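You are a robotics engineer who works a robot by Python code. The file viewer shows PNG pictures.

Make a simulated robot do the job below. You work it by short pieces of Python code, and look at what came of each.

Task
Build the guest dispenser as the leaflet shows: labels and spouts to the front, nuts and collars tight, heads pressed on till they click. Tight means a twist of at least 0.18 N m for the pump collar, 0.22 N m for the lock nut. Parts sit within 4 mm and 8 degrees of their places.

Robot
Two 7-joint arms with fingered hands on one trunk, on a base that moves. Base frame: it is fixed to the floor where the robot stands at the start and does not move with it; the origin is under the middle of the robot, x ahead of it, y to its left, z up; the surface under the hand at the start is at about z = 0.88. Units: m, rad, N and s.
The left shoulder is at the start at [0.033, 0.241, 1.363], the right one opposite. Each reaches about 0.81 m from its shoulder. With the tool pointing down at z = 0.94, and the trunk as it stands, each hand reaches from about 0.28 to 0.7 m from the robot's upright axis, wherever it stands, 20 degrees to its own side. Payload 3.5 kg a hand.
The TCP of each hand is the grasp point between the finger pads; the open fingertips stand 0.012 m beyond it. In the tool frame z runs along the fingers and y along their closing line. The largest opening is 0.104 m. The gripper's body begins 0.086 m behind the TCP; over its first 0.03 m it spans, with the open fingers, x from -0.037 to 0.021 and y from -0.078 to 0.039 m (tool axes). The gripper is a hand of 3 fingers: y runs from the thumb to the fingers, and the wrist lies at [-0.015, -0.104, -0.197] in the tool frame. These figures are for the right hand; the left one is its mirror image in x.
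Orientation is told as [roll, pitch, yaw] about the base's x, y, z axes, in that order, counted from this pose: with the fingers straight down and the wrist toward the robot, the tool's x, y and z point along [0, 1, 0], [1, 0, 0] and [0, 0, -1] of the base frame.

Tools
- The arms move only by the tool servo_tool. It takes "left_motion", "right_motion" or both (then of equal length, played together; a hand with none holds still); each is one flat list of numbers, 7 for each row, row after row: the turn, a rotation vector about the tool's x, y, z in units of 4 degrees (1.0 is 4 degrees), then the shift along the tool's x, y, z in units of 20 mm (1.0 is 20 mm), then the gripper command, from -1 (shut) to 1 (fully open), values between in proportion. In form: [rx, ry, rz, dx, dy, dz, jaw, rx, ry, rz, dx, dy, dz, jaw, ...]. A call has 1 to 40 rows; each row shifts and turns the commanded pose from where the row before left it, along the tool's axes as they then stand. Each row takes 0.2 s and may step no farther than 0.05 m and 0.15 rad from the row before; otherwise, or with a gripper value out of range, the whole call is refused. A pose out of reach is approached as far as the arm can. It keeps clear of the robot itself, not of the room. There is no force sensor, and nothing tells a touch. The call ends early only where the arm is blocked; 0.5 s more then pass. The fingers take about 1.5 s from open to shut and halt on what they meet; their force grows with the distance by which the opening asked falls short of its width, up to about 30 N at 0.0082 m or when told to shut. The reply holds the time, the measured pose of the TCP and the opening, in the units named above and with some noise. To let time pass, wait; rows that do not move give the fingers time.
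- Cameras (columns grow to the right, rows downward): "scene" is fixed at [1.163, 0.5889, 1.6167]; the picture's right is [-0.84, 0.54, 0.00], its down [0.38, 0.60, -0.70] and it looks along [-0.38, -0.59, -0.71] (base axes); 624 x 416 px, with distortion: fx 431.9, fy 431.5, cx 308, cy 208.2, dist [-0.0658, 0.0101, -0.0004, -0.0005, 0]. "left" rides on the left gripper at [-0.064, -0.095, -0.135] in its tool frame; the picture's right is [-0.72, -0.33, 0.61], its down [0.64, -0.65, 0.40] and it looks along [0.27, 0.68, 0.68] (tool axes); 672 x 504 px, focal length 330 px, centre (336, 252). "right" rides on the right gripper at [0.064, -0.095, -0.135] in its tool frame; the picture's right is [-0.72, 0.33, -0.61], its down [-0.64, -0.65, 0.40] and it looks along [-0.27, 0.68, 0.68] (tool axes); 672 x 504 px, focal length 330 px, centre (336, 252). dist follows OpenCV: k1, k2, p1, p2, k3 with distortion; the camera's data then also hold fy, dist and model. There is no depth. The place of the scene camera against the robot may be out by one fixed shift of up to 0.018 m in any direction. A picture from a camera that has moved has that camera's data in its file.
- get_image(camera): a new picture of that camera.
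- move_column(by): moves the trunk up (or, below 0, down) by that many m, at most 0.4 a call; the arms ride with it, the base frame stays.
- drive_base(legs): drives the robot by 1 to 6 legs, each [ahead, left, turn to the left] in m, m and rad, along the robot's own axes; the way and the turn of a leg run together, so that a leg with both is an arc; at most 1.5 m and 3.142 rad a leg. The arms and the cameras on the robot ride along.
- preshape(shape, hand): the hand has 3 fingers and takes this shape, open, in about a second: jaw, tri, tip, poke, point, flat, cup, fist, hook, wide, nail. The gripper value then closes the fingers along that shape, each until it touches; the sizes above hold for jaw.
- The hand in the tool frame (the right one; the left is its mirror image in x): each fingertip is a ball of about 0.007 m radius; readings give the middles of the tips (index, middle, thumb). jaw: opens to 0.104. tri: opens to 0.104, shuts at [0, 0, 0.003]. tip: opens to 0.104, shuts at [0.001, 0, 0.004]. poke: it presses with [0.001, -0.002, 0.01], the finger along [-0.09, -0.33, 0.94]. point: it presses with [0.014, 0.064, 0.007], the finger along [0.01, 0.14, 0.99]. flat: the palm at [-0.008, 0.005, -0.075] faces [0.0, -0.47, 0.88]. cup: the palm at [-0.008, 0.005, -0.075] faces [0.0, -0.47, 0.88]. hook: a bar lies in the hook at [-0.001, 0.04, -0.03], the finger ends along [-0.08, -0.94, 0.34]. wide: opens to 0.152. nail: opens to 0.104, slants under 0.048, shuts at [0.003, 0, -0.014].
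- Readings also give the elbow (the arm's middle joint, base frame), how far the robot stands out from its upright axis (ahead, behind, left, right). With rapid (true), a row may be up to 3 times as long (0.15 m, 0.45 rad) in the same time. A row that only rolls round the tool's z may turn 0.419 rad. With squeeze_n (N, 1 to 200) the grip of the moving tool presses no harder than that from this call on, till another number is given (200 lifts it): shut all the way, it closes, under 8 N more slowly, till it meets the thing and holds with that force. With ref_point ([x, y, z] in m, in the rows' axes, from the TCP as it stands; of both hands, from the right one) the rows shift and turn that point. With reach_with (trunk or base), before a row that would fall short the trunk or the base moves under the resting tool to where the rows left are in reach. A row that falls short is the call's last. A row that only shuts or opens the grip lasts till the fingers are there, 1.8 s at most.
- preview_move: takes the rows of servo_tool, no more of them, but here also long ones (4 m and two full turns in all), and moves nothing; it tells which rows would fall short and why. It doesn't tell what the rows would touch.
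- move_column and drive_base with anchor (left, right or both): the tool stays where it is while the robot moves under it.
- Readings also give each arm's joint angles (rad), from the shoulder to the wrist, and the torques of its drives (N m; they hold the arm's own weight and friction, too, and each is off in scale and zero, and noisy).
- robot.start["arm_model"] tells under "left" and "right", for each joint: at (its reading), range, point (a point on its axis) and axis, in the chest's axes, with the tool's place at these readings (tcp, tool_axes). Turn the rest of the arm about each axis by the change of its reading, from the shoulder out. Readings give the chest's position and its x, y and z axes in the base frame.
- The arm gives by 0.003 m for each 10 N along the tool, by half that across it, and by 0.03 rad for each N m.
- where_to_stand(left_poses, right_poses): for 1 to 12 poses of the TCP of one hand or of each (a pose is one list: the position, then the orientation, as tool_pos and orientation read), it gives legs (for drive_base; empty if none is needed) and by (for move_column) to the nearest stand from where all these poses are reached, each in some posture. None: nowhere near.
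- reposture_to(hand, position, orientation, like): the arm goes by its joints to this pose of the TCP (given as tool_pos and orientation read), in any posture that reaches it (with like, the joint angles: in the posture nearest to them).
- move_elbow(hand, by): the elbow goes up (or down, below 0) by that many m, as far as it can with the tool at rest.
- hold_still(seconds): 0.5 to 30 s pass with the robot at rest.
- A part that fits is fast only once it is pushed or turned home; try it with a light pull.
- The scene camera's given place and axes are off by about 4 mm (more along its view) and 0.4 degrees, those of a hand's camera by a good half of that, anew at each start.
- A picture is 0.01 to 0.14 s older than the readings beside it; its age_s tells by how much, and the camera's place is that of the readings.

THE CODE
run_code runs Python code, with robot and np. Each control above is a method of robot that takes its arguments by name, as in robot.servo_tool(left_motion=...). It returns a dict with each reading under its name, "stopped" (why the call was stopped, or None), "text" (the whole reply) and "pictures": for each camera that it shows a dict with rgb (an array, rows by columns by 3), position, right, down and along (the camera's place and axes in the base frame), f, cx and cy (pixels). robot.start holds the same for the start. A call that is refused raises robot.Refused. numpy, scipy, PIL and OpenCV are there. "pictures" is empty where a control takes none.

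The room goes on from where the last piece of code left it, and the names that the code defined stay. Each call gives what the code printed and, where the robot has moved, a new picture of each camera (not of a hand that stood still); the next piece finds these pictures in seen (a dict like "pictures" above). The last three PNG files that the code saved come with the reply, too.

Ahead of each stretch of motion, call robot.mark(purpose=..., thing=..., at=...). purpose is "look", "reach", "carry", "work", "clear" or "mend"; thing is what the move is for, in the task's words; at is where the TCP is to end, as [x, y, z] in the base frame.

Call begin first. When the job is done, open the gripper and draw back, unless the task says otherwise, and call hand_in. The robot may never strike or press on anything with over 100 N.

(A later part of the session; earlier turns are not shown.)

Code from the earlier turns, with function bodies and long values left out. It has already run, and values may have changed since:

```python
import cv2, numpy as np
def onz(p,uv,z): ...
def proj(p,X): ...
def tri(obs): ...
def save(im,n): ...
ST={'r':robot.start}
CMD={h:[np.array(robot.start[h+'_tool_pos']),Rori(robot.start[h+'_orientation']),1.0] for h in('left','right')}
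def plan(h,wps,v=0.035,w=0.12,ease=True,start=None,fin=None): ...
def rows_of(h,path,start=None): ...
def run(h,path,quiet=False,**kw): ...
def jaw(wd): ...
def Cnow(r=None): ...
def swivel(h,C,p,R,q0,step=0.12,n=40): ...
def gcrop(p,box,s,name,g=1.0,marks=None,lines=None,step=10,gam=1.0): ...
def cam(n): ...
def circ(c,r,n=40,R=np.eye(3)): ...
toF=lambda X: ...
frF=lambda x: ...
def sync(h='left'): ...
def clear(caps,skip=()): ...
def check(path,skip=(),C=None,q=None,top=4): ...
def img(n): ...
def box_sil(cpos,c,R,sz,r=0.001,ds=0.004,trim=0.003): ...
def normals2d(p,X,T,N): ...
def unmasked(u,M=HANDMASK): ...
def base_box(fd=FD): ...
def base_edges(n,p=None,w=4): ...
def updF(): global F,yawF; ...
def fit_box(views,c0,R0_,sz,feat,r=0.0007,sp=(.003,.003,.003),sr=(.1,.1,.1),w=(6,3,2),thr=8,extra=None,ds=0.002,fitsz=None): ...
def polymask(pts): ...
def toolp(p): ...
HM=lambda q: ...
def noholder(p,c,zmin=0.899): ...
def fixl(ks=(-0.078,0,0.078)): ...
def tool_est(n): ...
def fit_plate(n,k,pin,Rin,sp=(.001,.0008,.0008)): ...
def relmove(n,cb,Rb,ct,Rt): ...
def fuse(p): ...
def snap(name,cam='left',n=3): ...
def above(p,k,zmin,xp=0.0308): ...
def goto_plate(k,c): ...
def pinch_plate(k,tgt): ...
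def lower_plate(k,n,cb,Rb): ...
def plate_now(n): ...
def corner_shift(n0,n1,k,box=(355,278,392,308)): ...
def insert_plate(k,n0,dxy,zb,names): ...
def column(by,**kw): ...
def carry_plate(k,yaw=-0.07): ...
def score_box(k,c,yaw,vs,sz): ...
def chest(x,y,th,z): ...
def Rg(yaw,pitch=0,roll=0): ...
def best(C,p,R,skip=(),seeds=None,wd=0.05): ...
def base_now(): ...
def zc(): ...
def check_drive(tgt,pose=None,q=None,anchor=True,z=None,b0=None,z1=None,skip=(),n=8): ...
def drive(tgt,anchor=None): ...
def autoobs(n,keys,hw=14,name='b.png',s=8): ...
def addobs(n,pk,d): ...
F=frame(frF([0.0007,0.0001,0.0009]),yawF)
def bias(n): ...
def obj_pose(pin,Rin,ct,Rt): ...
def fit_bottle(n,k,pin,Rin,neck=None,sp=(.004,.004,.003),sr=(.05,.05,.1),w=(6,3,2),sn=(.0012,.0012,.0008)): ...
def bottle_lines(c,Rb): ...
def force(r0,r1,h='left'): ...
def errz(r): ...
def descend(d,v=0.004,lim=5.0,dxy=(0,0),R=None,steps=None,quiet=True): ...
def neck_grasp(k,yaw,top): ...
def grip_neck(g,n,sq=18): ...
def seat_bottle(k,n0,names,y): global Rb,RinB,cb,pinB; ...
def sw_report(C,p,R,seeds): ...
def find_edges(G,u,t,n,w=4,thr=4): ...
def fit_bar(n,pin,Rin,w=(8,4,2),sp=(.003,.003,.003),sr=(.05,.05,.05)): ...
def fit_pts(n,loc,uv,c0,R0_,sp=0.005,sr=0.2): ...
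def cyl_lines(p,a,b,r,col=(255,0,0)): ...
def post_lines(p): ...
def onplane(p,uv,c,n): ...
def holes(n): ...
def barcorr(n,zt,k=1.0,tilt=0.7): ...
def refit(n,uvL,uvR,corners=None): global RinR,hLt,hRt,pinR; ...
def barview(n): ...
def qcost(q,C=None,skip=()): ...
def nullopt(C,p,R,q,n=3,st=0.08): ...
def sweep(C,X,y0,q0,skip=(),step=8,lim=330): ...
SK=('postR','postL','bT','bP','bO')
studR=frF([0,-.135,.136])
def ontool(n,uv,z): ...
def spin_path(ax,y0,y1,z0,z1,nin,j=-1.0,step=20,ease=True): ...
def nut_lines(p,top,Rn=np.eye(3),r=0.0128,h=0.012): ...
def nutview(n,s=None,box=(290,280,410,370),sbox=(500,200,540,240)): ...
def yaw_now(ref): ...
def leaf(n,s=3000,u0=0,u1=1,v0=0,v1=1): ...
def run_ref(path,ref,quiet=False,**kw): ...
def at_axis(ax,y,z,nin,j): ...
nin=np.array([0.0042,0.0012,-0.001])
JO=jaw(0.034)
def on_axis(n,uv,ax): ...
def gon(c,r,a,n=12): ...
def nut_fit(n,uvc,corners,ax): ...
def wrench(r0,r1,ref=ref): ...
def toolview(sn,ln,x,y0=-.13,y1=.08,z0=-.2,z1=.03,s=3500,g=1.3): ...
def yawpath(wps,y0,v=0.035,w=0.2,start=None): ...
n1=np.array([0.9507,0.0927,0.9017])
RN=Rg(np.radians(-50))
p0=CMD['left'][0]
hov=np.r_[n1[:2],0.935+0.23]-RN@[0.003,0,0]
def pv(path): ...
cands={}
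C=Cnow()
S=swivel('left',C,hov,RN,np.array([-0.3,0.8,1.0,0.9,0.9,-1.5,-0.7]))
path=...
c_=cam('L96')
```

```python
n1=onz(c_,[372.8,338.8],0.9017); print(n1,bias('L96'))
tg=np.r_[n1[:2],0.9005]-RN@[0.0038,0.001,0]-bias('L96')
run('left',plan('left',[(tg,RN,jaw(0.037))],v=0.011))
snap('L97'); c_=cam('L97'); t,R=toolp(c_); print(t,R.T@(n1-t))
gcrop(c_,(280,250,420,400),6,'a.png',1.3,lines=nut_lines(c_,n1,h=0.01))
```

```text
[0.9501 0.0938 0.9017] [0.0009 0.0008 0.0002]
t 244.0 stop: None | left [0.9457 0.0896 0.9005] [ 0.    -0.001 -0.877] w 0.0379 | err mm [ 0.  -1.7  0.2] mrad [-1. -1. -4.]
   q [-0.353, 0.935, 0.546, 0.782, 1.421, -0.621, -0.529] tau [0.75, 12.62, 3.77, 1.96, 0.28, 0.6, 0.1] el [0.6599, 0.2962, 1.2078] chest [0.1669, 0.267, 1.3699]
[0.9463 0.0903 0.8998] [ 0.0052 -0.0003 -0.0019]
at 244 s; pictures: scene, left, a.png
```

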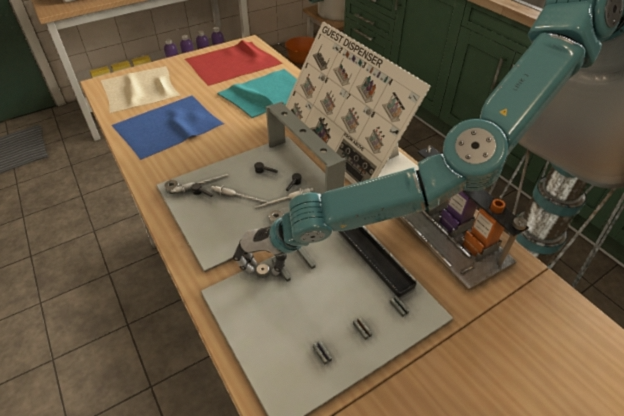

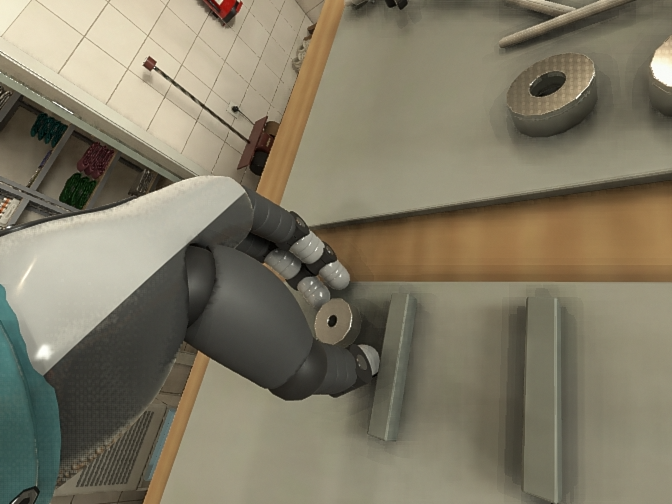

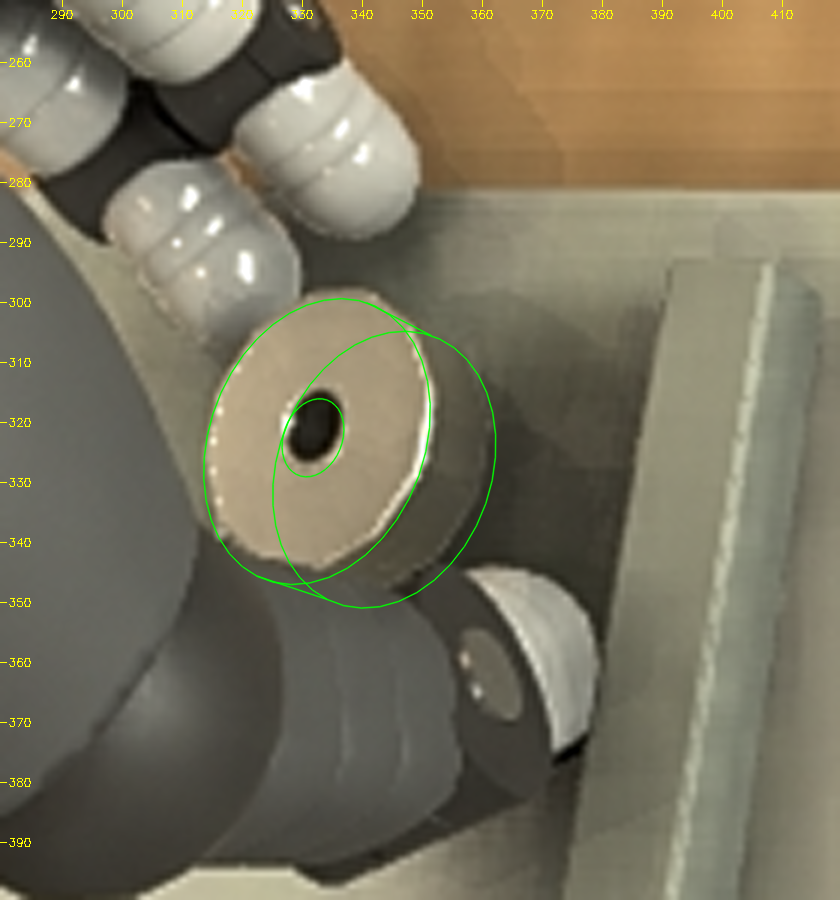

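```python
def hand_caps(p,R,wd=0.04):
    T=lambda *v:p+R@np.array(v); e=max(wd,0.018)/2+.007; yp=0.045+0.77*(e-0.016)
    return [('cam',T(-.064,-.095,-.14),T(-.045,-.10,-.175),.022),('brk',T(-.06,-.095,-.145),T(-.01,-.075,-.145),.015),
     ('body',T(.012,-.052,-.125),T(.014,-.10,-.19),.038),('palm',T(-.006,.022,-.09),T(-.006,-.04,-.108),.016),('palm2',T(.021,.022,-.09),T(.021,-.04,-.112),.016),
     ('idx',T(-.008,.025,-.08),T(-.006,e+.014,-.045),.010),('mid',T(.016,.026,-.082),T(.013,yp,-.033),.009),('mid2',T(.013,yp,-.033),T(.012,e+.012,-.004),.008),
     ('th',T(-.003,-.04,-.085),T(0,-e-.012,-.025),.013)]
p0,R0_,_=CMD['left']
run('left',[(p0,R0_,-1.0)],squeeze_n=16); print(ST['r']['left_fingertips'])
robot.mark(purpose='carry',thing='lock nut',at=list(studR+[0,0,0.011]))
column(0.19); sync()
snap('L98'); gcrop(cam('L98'),(290,270,390,370),9,'a.png',1.3,gam=.8,step=5); print(ST['r']['left_fingertips'])
for wd in(0.018,0.033):
    print(wd,[(y,)+clear(hand_caps(*at_axis(studR,y,1.021,nin,0)[:2],wd),SK)[0][:2] for y in range(20,-241,-20)])
```

```text
t 245.4 stop: None | left [0.9459 0.0895 0.9009] [ 0.002 -0.001 -0.877] w 0.0186 | err mm [ 0.2 -1.8  0.6] mrad [ 1. -2. -4.]
   q [-0.353, 0.935, 0.546, 0.782, 1.419, -0.621, -0.527] tau [0.84, 12.16, 3.77, 1.74, 0.22, 0.57, 0.08] el [0.6599, 0.2962, 1.2078] chest [0.1668, 0.2671, 1.3699]
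[[-0.0064, 0.012, 0.0036], [0.0114, 0.0176, 0.0044], [0.0008, -0.0214, 0.0031]]
t 248.3 stop: None | left [0.946  0.0921 1.089 ] [ 0.    -0.001 -0.877] w 0.0138 | err mm [ 0.3  0.8 -1.3] mrad [-1. -1. -4.]
   q [-0.244, 0.862, 0.695, 0.754, 1.189, -0.717, -0.567] tau [0.81, 13.76, 3.52, 3.3, 0.28, 0.56, 0.13] el [0.6487, 0.2873, 1.3795] chest [0.167, 0.2781, 1.5599]
   chest axes [[0.0165, -0.9999, -0.0022], [0.9999, 0.0165, -0.0001], [0.0001, -0.0022, 1.0]] right [-0.1835, -0.1888, 1.3965]
[[-0.0072, 0.0102, 0.0044], [0.0112, 0.0165, 0.0037], [0.0002, -0.0182, 0.0026]]
0.018 [(20, 0.014, 'body'), (0, 0.029, 'palm'), (-20, 0.026, 'idx'), (-40, 0.02, 'idx'), (-60, 0.013, 'mid'), (-80, 0.009, 'mid'), (-100, 0.012, 'mid'), (-120, 0.014, 'palm2'), (-140, 0.013, 'palm2'), (-160, 0.017, 'palm2'), (-180, 0.023, 'palm2'), (-200, 0.022, 'palm2'), (-220, 0.015, 'body'), (-240, 0.0, 'body')]
0.033 [(20, 0.014, 'body'), (0, 0.029, 'palm'), (-20, 0.025, 'idx'), (-40, 0.014, 'idx'), (-60, 0.009, 'mid'), (-80, 0.004, 'mid'), (-100, 0.01, 'mid'), (-120, 0.014, 'palm2'), (-140, 0.013, 'palm2'), (-160, 0.017, 'palm2'), (-180, 0.023, 'palm2'), (-200, 0.022, 'palm2'), (-220, 0.015, 'body'), (-240, 0.0, 'body')]
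at 248 s; pictures: scene, right, left, a.png
```

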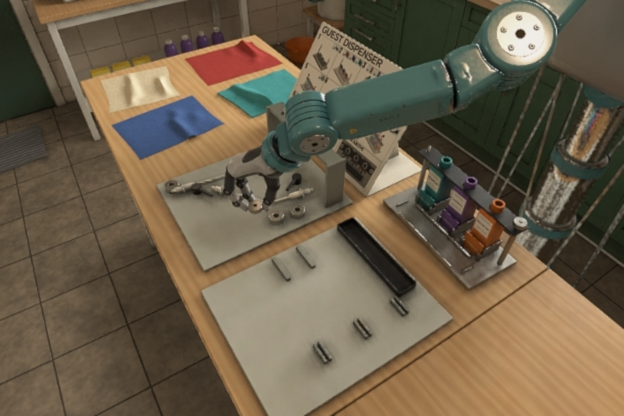

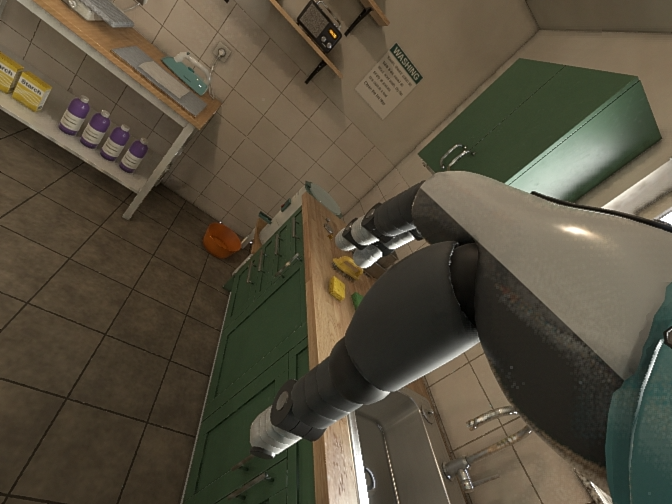

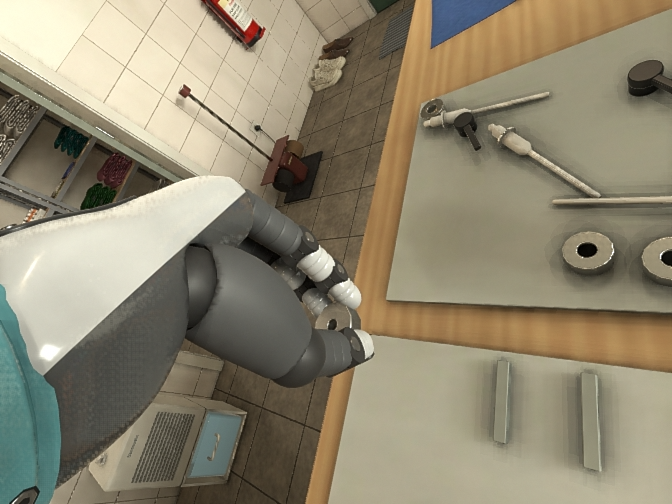

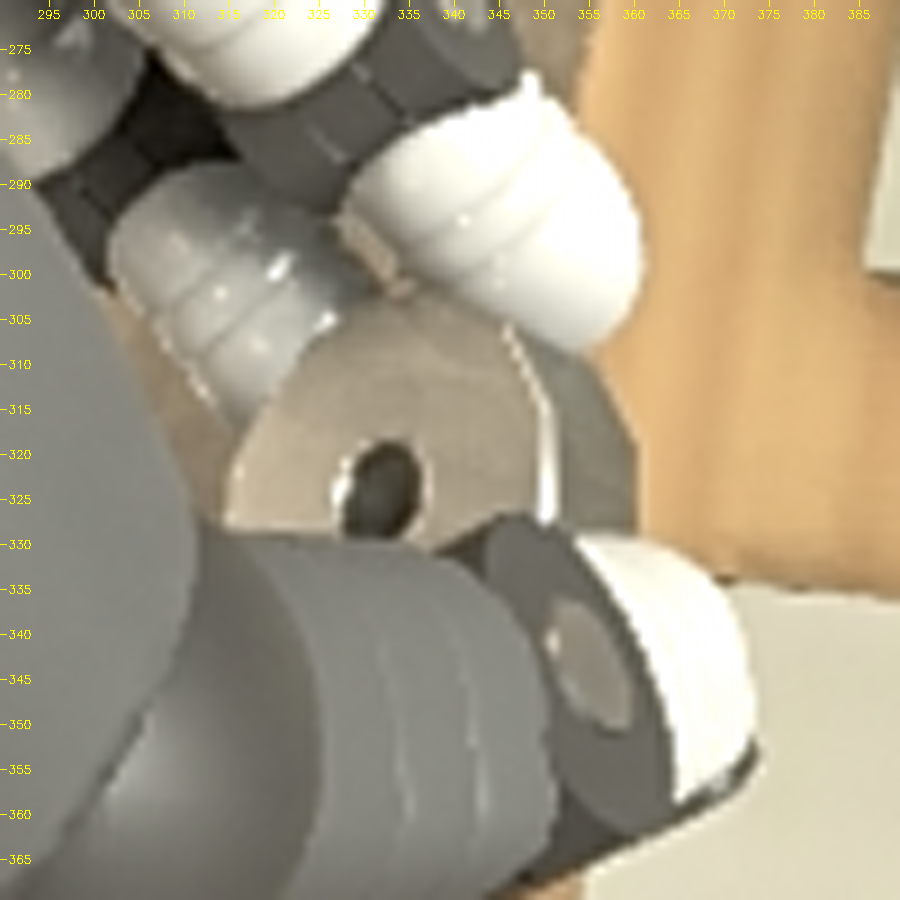

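```python
nin=ontool('L98',[331.8,324.2],-0.0015); print(nin); ref=np.r_[nin[:2],0]
YS=0
tg,R,_=at_axis(studR,YS,1.0445,nin,-1)
path=plan('left',[(np.r_[0.66,0.125,1.085],Rg(np.radians(-25))),(tg+[0.015,0.022,0.016],Rg(np.radians(-4))),(tg,R)],v=0.038)
full=path+[at_axis(studR,YS,1.021,nin,-1)]+spin_path(studR,YS,-216,1.021,1.021,nin,step=12)
print(len(path),pv(full)); check(path,skip=('postR',)); check(full,skip=SK)
```

```text
[ 0.0057 -0.001  -0.0015]
14 every row is in reach
  clearance [((0.027, 14), ('palm', 'leaflet')), ((0.034, 14), ('body', 'leaflet')), ((0.036, 14), ('mid2', 'bT')), ((0.037, 14), ('th', 'leaflet'))] q end [-0.42 -0.37  0.22  2.01 -0.86 -1.29  1.32]
  clearance [((0.007, 22), ('mid', 'leaflet')), ((0.008, 22), ('mid2', 'leaflet')), ((0.012, 26), ('palm2', 'leaflet')), ((0.013, 21), ('palm', 'leaflet'))] q end [ 1.27  0.93 -2.54  1.55 -0.62  0.61  0.68]
at 248 s; pictures: scene
```

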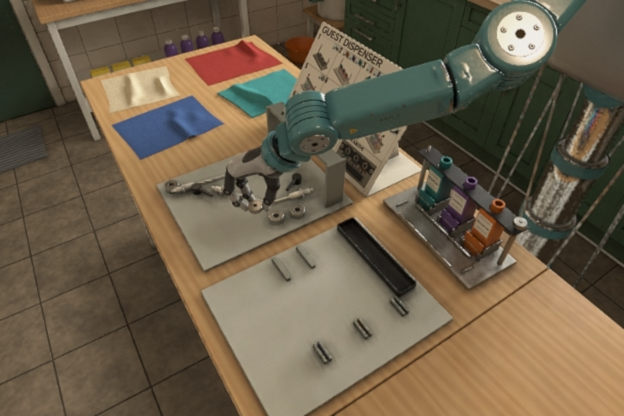

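```python
run('left',path)
snap('L99'); snap('S67','scene',6); c_=cam('L99'); t,R=toolp(c_); top=t+R@nin; print(toF(top),ST['r']['left_fingertips'])
gcrop(c_,(290,270,470,420),6,'a.png',1.3,gam=.8,lines=post_lines(c_)+nut_lines(c_,top,h=.01))
s_=cam('S67'); A=gcrop(s_,(405,115,455,170),12,None,1.3,gam=.8,lines=post_lines(s_)+nut_lines(s_,top,h=.01),step=5);B=gcrop(s_,(405,115,455,170),12,None,1.3,gam=.8,step=5); save(np.hstack([A,B]),'b.png')
```

```text
t 251.6 stop: None | left [0.4981 0.0723 1.0448] [ 0.006 -0.005  0.005] w 0.0122 | err mm [-1.5 -4.1  0.3] mrad [ 6. -5.  5.]
   q [-0.426, 0.113, -0.145, 1.988, -0.6, -1.658, 1.716] tau [0.27, 0.96, 0.84, 4.64, -0.54, 0.17, 0.04] el [0.4361, 0.3605, 1.2765] chest [0.1671, 0.2784, 1.5603]
[-0.0017 -0.1386  0.1583] [[-0.0058, 0.0051, 0.003], [0.0112, 0.0165, 0.0037], [-0.0004, -0.0139, 0.0027]]
at 252 s; pictures: scene, left, a.png, b.png
```

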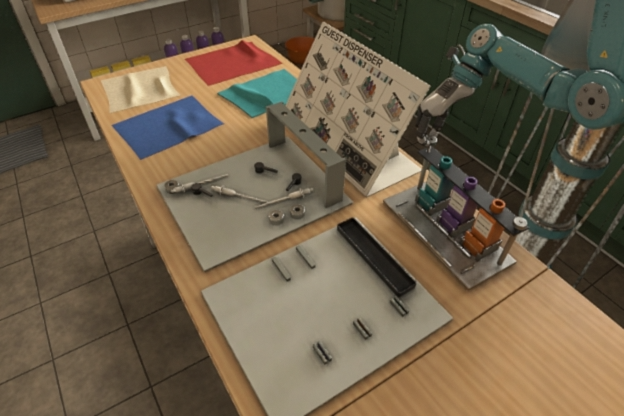

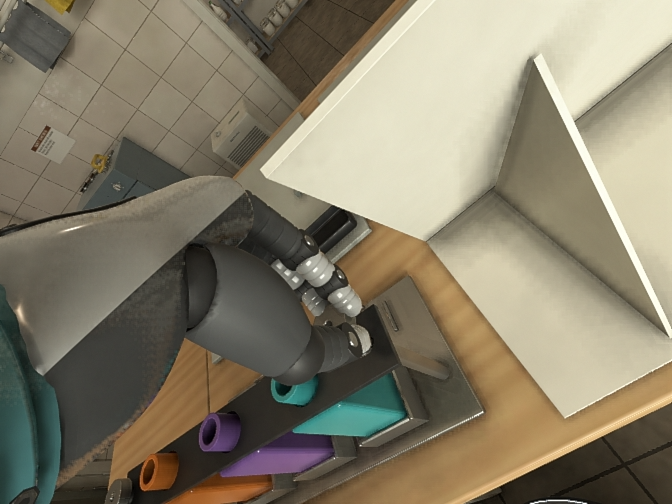

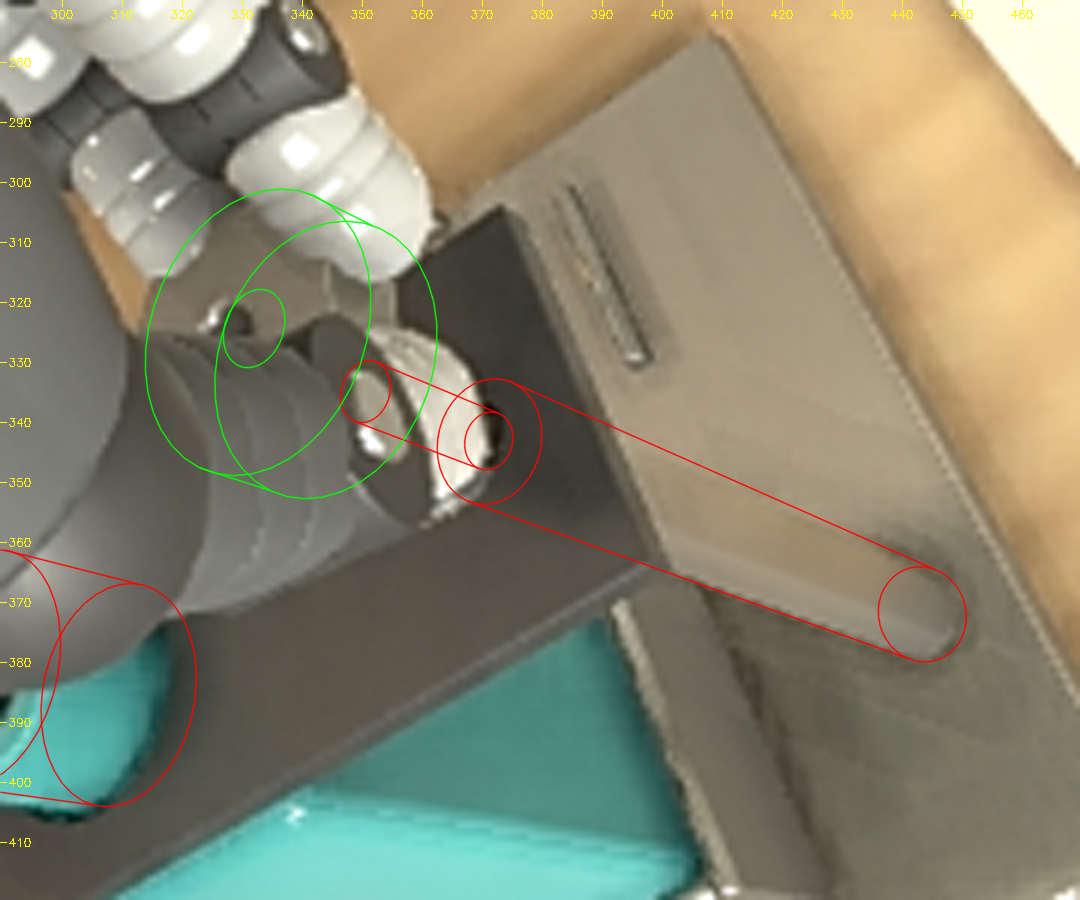

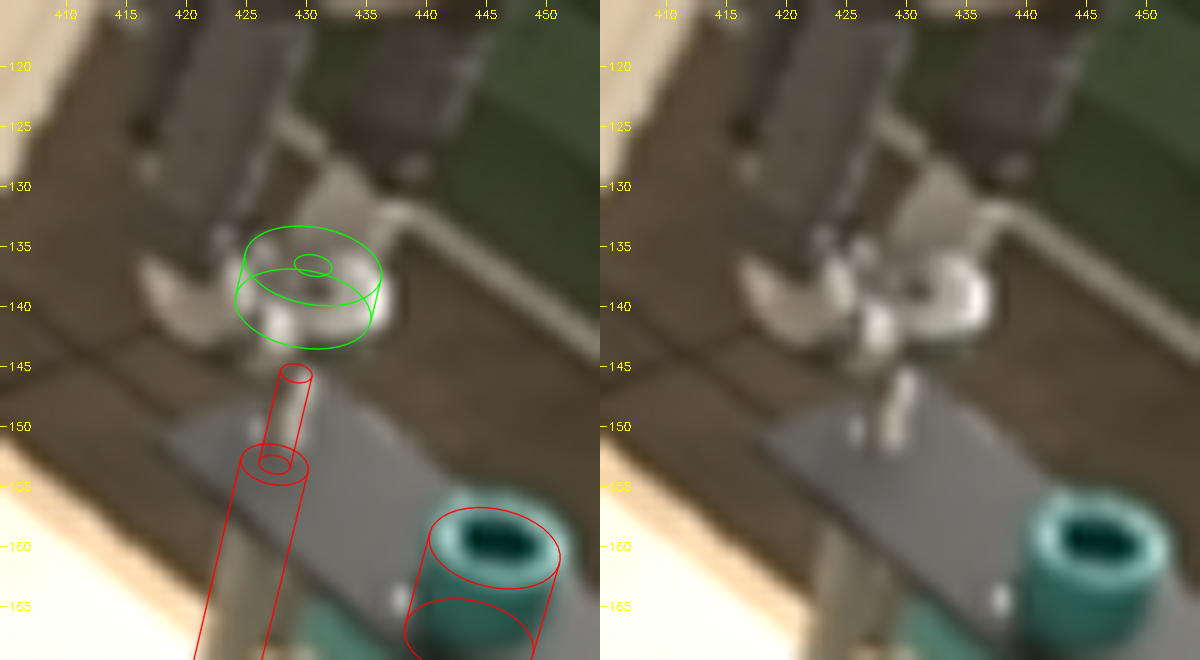

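```python
A=gcrop(c_,(300,290,380,350),12,None,1.5,gam=.75,step=5); B=gcrop(s_,(418,130,442,154),30,None,1.1,gam=.8,step=2); save(np.hstack([A,B]),'a.png')
X,res=tri([(c_,[327.3,325.5]),(s_,[430.6,138.7])]); print(toF(X),res,R.T@(X-t))
print(proj(s_,studR),proj(s_,frF([0,-.135,.125])))
```

```text
[ 0.001  -0.1345  0.1561] [array([ 0.2, -0.4]), array([0.1, 0. ])] [0.0097 0.002  0.0008]
[429.1918 145.6139] [428.2809 149.4438]
at 252 s; pictures: a.png
```

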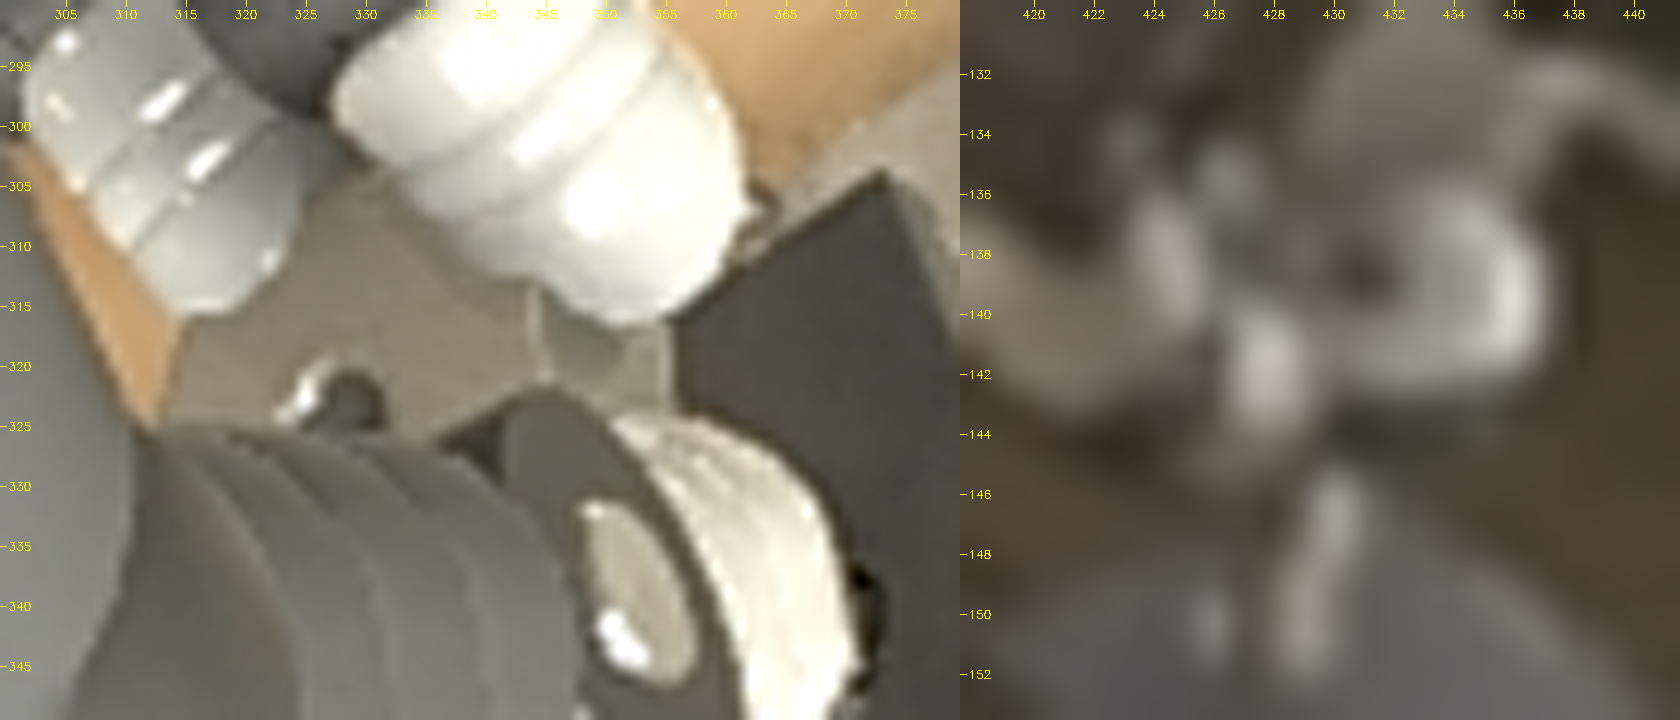

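```python
p0,R0_,_=CMD['left']
steps=[(0.022,0.001),(0.062,0.001),(0.089,-0.001),(0.0955,-0.011),(0.0955,-0.019),(0.0955,-0.0225)]
path=[(p0+F[1]@np.array([-0.0005,dy,dz]),R0_,-1.0) for dy,dz in steps]
print(pv(path))
robot.mark(purpose='mend',thing='lock nut (creeping out of the grip; rest it on the bar)',at=list(path[-1][0]))
r0=ST['r']; r1=run('left',path,squeeze_n=8); print(r1['left_fingertips'])
snap('L100'); snap('S68','scene',6)
A=gcrop(cam('L100'),(280,270,400,370),7,None,1.5,gam=.75,step=5); B=gcrop(cam('S68'),(435,150,485,200),14,None,1.1,gam=.8,step=5); save(np.hstack([A,B]),'a.png')
```

```text
every row is in reach
t 253.1 stop: None | left [0.5061 0.1682 1.0232] [ 0.006 -0.003  0.004] w 0.0138 | err mm [ 0.1 -3.5  1.2] mrad [ 6. -3.  4.]
   q [-0.709, 0.23, -0.197, 2.046, -0.576, -1.525, 1.944] tau [-2.39, 0.59, 0.72, 4.15, -0.59, -0.05, 0.1] el [0.4684, 0.4342, 1.3203] chest [0.1672, 0.2776, 1.5607]
[[-0.0065, 0.0072, 0.0034], [0.0126, 0.0165, 0.0038], [-0.0004, -0.0158, 0.0031]]
at 253 s; pictures: scene, left, a.png
```

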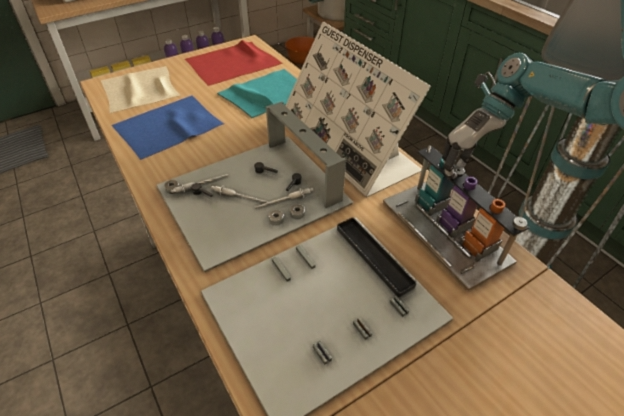

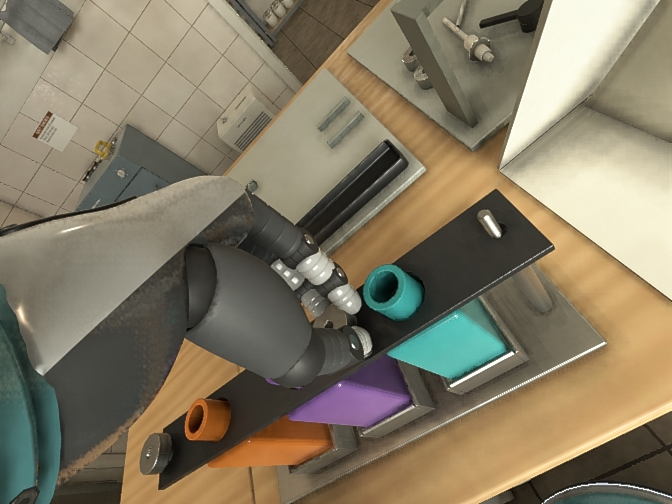

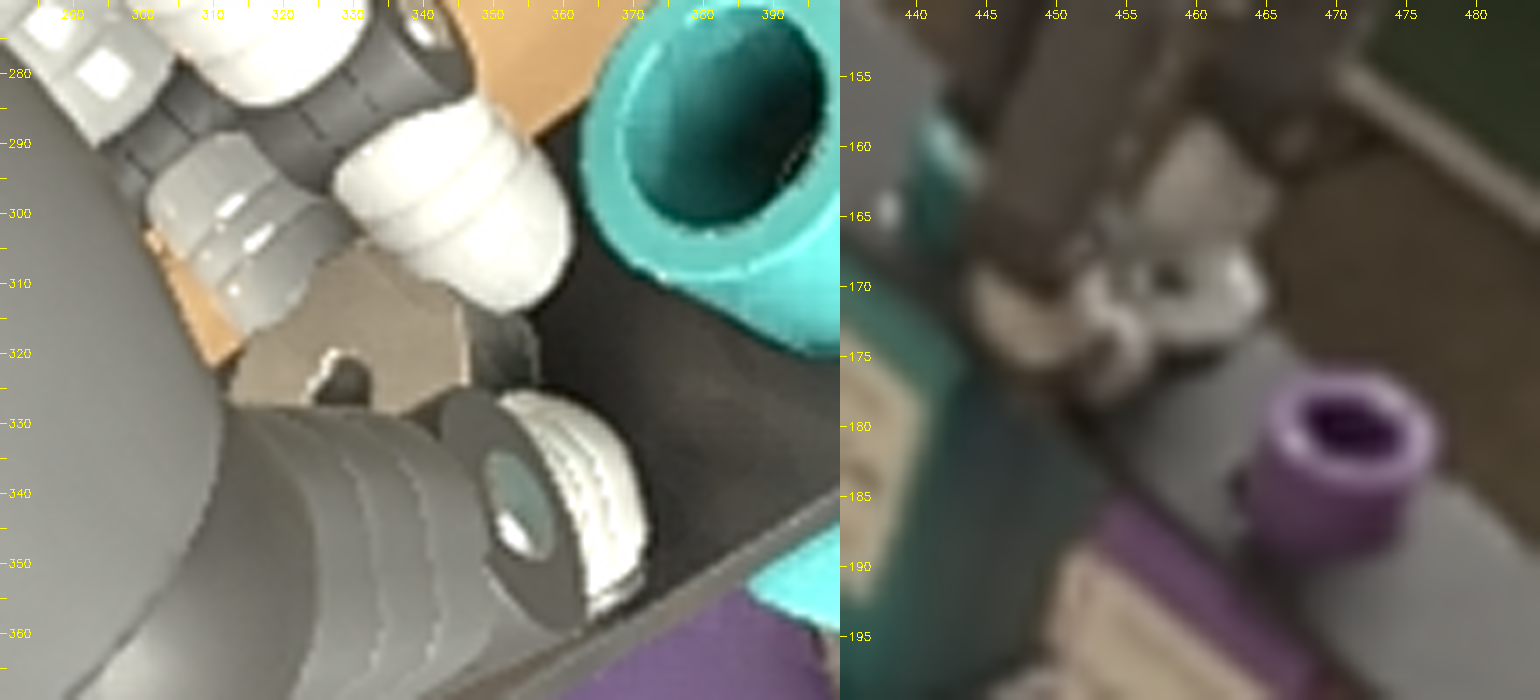

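```python
X,res=tri([(cam('L100'),[327.8,326]),(cam('S68'),[457.8,169.4])]); print(toF(X),res)
p0,R0_,_=CMD['left']
run('left',[(p0-[0,0,0.001],R0_,-1.0),(p0-[0,0,0.001],R0_,jaw(0.038))]); print(ST['r']['left_fingertips'])
snap('L101'); snap('S69','scene',6)
A=gcrop(cam('L101'),(280,270,400,370),7,None,1.5,gam=.75,step=5); B=gcrop(cam('S69'),(435,150,485,200),14,None,1.1,gam=.8,step=5); save(np.hstack([A,B]),'a.png')
```

```text
[-0.0001 -0.0399  0.1348] [array([-0.1,  0.2]), array([-0.1, -0. ])]
t 254.7 stop: None | left [0.5051 0.169  1.0222] [ 0.006 -0.003  0.005] w 0.0362 | err mm [-0.9 -2.7  1.2] mrad [ 6. -3.  5.]
   q [-0.71, 0.23, -0.195, 2.044, -0.576, -1.522, 1.946] tau [-2.69, 0.99, 0.67, 3.99, -0.55, -0.07, 0.08] el [0.4684, 0.4342, 1.3203] chest [0.1673, 0.2776, 1.5607]
[[-0.0063, 0.0259, 0.0036], [0.0115, 0.0269, 0.0037], [-0.0003, -0.0272, 0.003]]
at 255 s; pictures: scene, left, a.png
```

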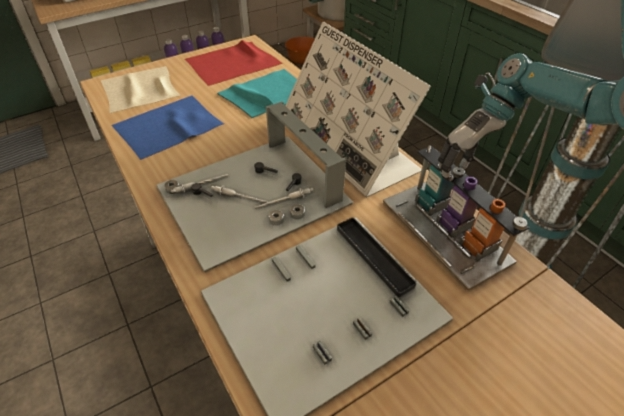

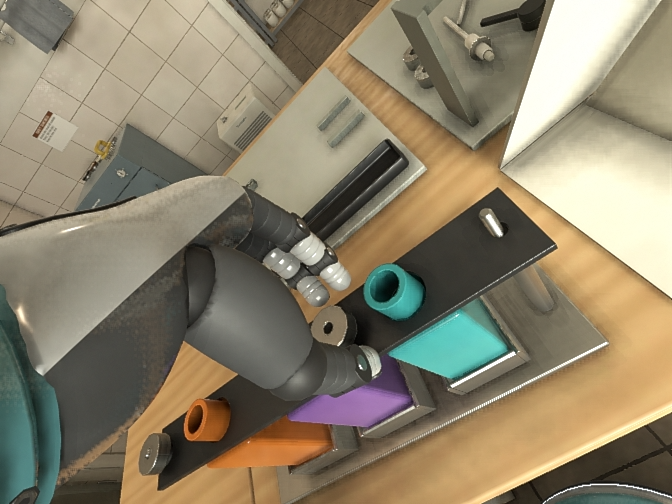

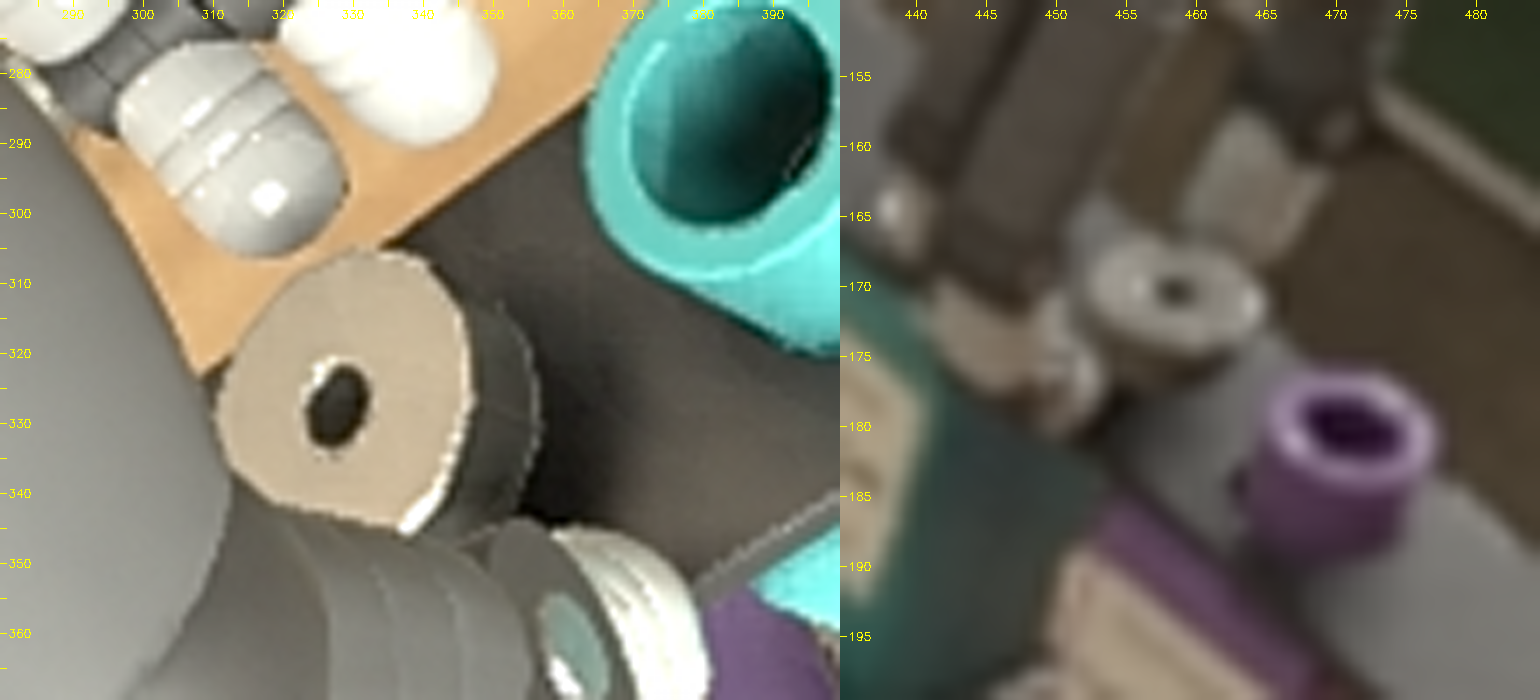

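```python
X,res=tri([(cam('L101'),[327.5,327.6]),(cam('S69'),[458.6,170.4])]); t,R=toolp(cam('L101')); print(toF(X),res,R.T@(X-t))
X=onz(cam('L101'),[327.5,327.6],F[0][2]+0.1335); print(R.T@(X-t))
p0,R0_,_=CMD['left']; d=X-(t+R@[0.002,0.0005,-0.002]); print(d)
robot.mark(purpose='reach',thing='lock nut',at=list(t+d))
run('left',[(p0+d*0.6,R0_,jaw(0.036)),(p0+d,R0_,jaw(0.034))])
snap('L102'); t,R=toolp(cam('L102')); print(R.T@(X-t))
gcrop(cam('L102'),(280,270,400,370),7,'a.png',1.5,gam=.75,step=5,lines=[circ(X,.0035)])
```

```text
[-0.0006 -0.038   0.1333] [array([-0.5,  1. ]), array([-0.3, -0.1])] [ 0.0102 -0.0002 -0.0001]
[ 0.0096 -0.0001 -0.0003]
[-0.0006  0.0076 -0.0016]
t 255.3 stop: None | left [0.5062 0.1771 1.0206] [ 0.006 -0.005  0.005] w 0.0334 | err mm [ 0.8 -2.2  1.2] mrad [ 6. -5.  5.]
   q [-0.733, 0.23, -0.195, 2.046, -0.585, -1.508, 1.96] tau [-3.2, 0.63, 0.62, 4.16, -0.63, 0.02, 0.12] el [0.4689, 0.4424, 1.3255] chest [0.1673, 0.2778, 1.5607]
[ 0.001  -0.0003 -0.0015]
at 255 s; pictures: scene, left, a.png
```

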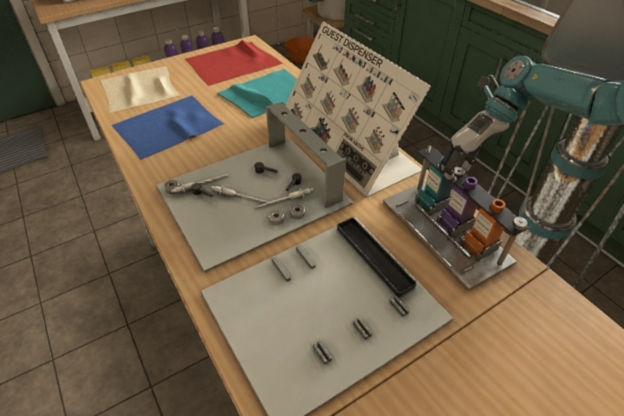

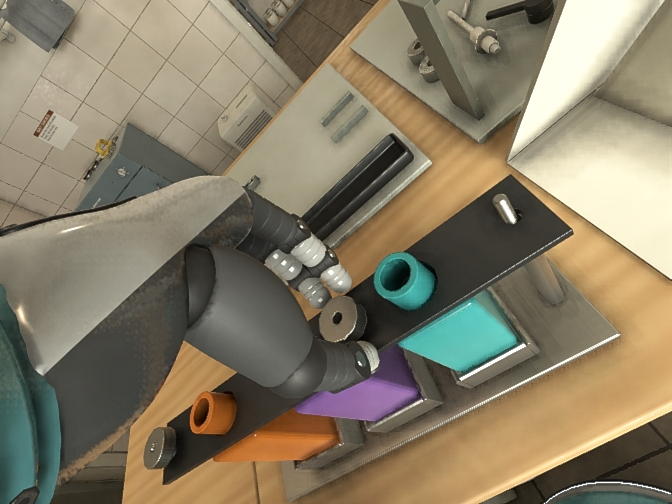

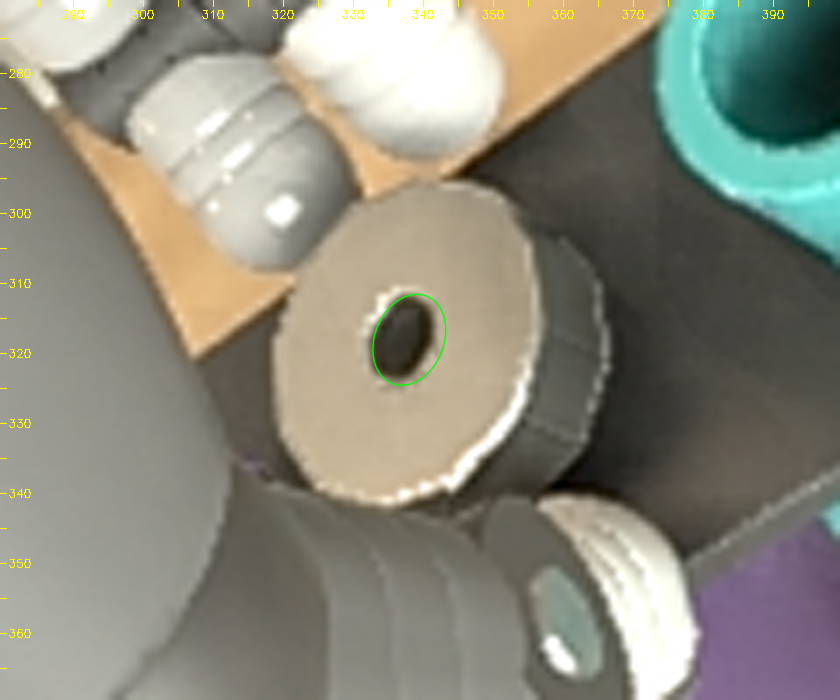

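```python
p0,R0_,_=CMD['left']
run('left',[(p0,R0_,-1.0)],squeeze_n=9); print(ST['r']['left_fingertips'])
snap('L103'); gcrop(cam('L103'),(290,270,390,370),9,'a.png',1.4,gam=.75,step=5,lines=[circ(X,.0035)])
```

```text
t 256.6 stop: None | left [0.5043 0.1763 1.0201] [ 0.006 -0.003  0.005] w 0.0188 | err mm [-1.1 -3.   0.7] mrad [ 6. -3.  5.]
   q [-0.733, 0.23, -0.195, 2.046, -0.583, -1.506, 1.958] tau [-3.31, 0.99, 0.93, 3.55, -0.57, -0.14, 0.09] el [0.4682, 0.4383, 1.3247] chest [0.167, 0.2777, 1.5607]
[[-0.0056, 0.0135, 0.0041], [0.0113, 0.0165, 0.003], [0.0008, -0.0178, 0.0023]]
at 257 s; pictures: scene, left, a.png
```

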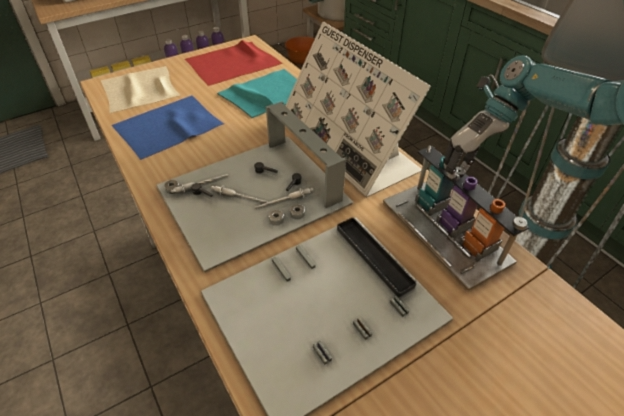

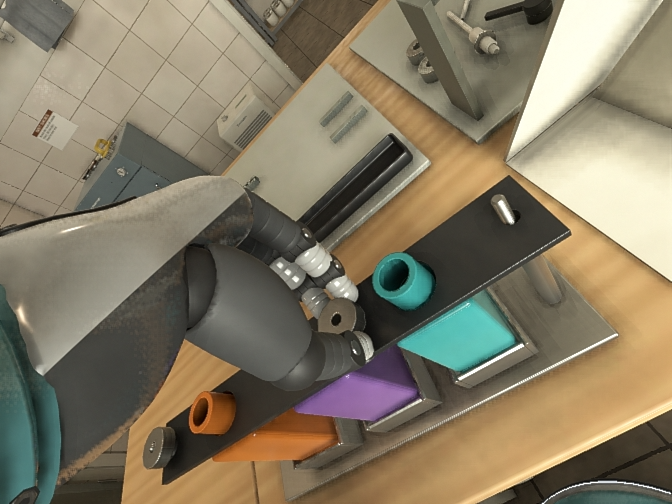

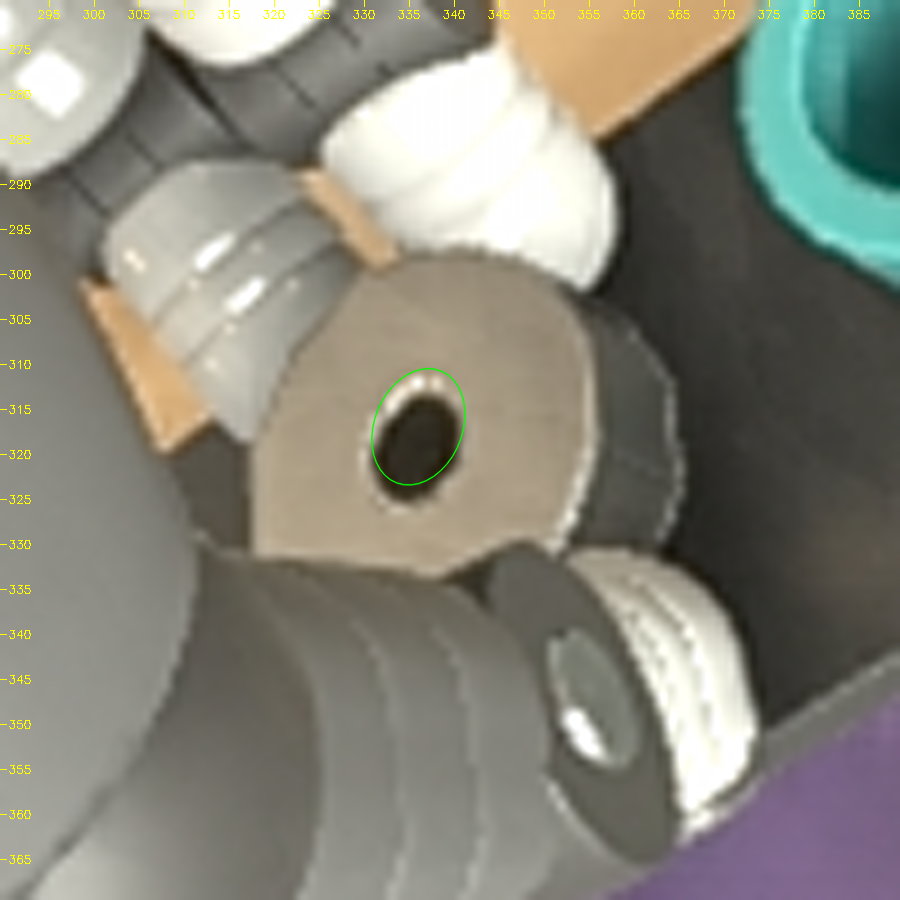

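```python
t,R=toolp(cam('L103')); X=onz(cam('L103'),[335.8,319.2],F[0][2]+0.1335); nin=R.T@(X-t); ref=np.r_[nin[:2],0]; print(nin)
p0,R0_,_=CMD['left']; d=frF([0,-.135,0.1335+0.0225])-X
robot.mark(purpose='carry',thing='lock nut',at=list(t+d-[0,0,0.02]))
Rv=Rg(0.0)
path=plan('left',[(p0+[0,-0.002,0.021],None),(p0+d*[.5,.5,0]+[0,0,0.029],None),(p0+d+[0,0.004,0.003],Rv),(p0+d,Rv)],v=0.016)
run('left',path)
def nutview(n,s=None,box=(290,280,410,370),sbox=(412,125,452,165)):
    snap(n); c_=cam(n); t,R=toolp(c_); top=t+R@nin; print('nut top in F',toF(top),'tips',ST['r']['left_fingertips'])
    A=gcrop(c_,box,7,None,1.3,gam=.8,lines=post_lines(c_)[:8]+[circ(top,0.0035)],step=5)
    if s:
        snap(s,'scene',6); s_=cam(s); B=gcrop(s_,sbox,15.75,None,1.3,gam=.8,lines=[circ(top,0.0035)]+post_lines(s_)[:8],step=5); A=np.hstack([A,B[:A.shape[0]]])
    save(A,'a.png')
nutview('L104','S70'); c_=cam('L104'); gcrop(c_,(290,270,470,420),6,'b.png',1.3,gam=.8,lines=post_lines(c_))
```

```text
[ 0.0023 -0.0002 -0.0017]
t 258.8 stop: None | left [0.4994 0.0803 1.0415] [0.    0.    0.006] w 0.0181 | err mm [-0.5 -2.3 -0.4] mrad [0. 0. 6.]
   q [-0.438, 0.199, -0.199, 1.993, -0.536, -1.681, 1.801] tau [-0.08, 0.67, 1.12, 4.43, -0.54, 0.12, 0.14] el [0.4595, 0.3644, 1.2795] chest [0.1673, 0.2777, 1.5604]
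nut top in F [ 0.0008 -0.1342  0.155 ] tips [[-0.0056, 0.0135, 0.0041], [0.0113, 0.0165, 0.003], [0.0008, -0.0178, 0.0023]]
at 259 s; pictures: scene, left, a.png, b.png
```

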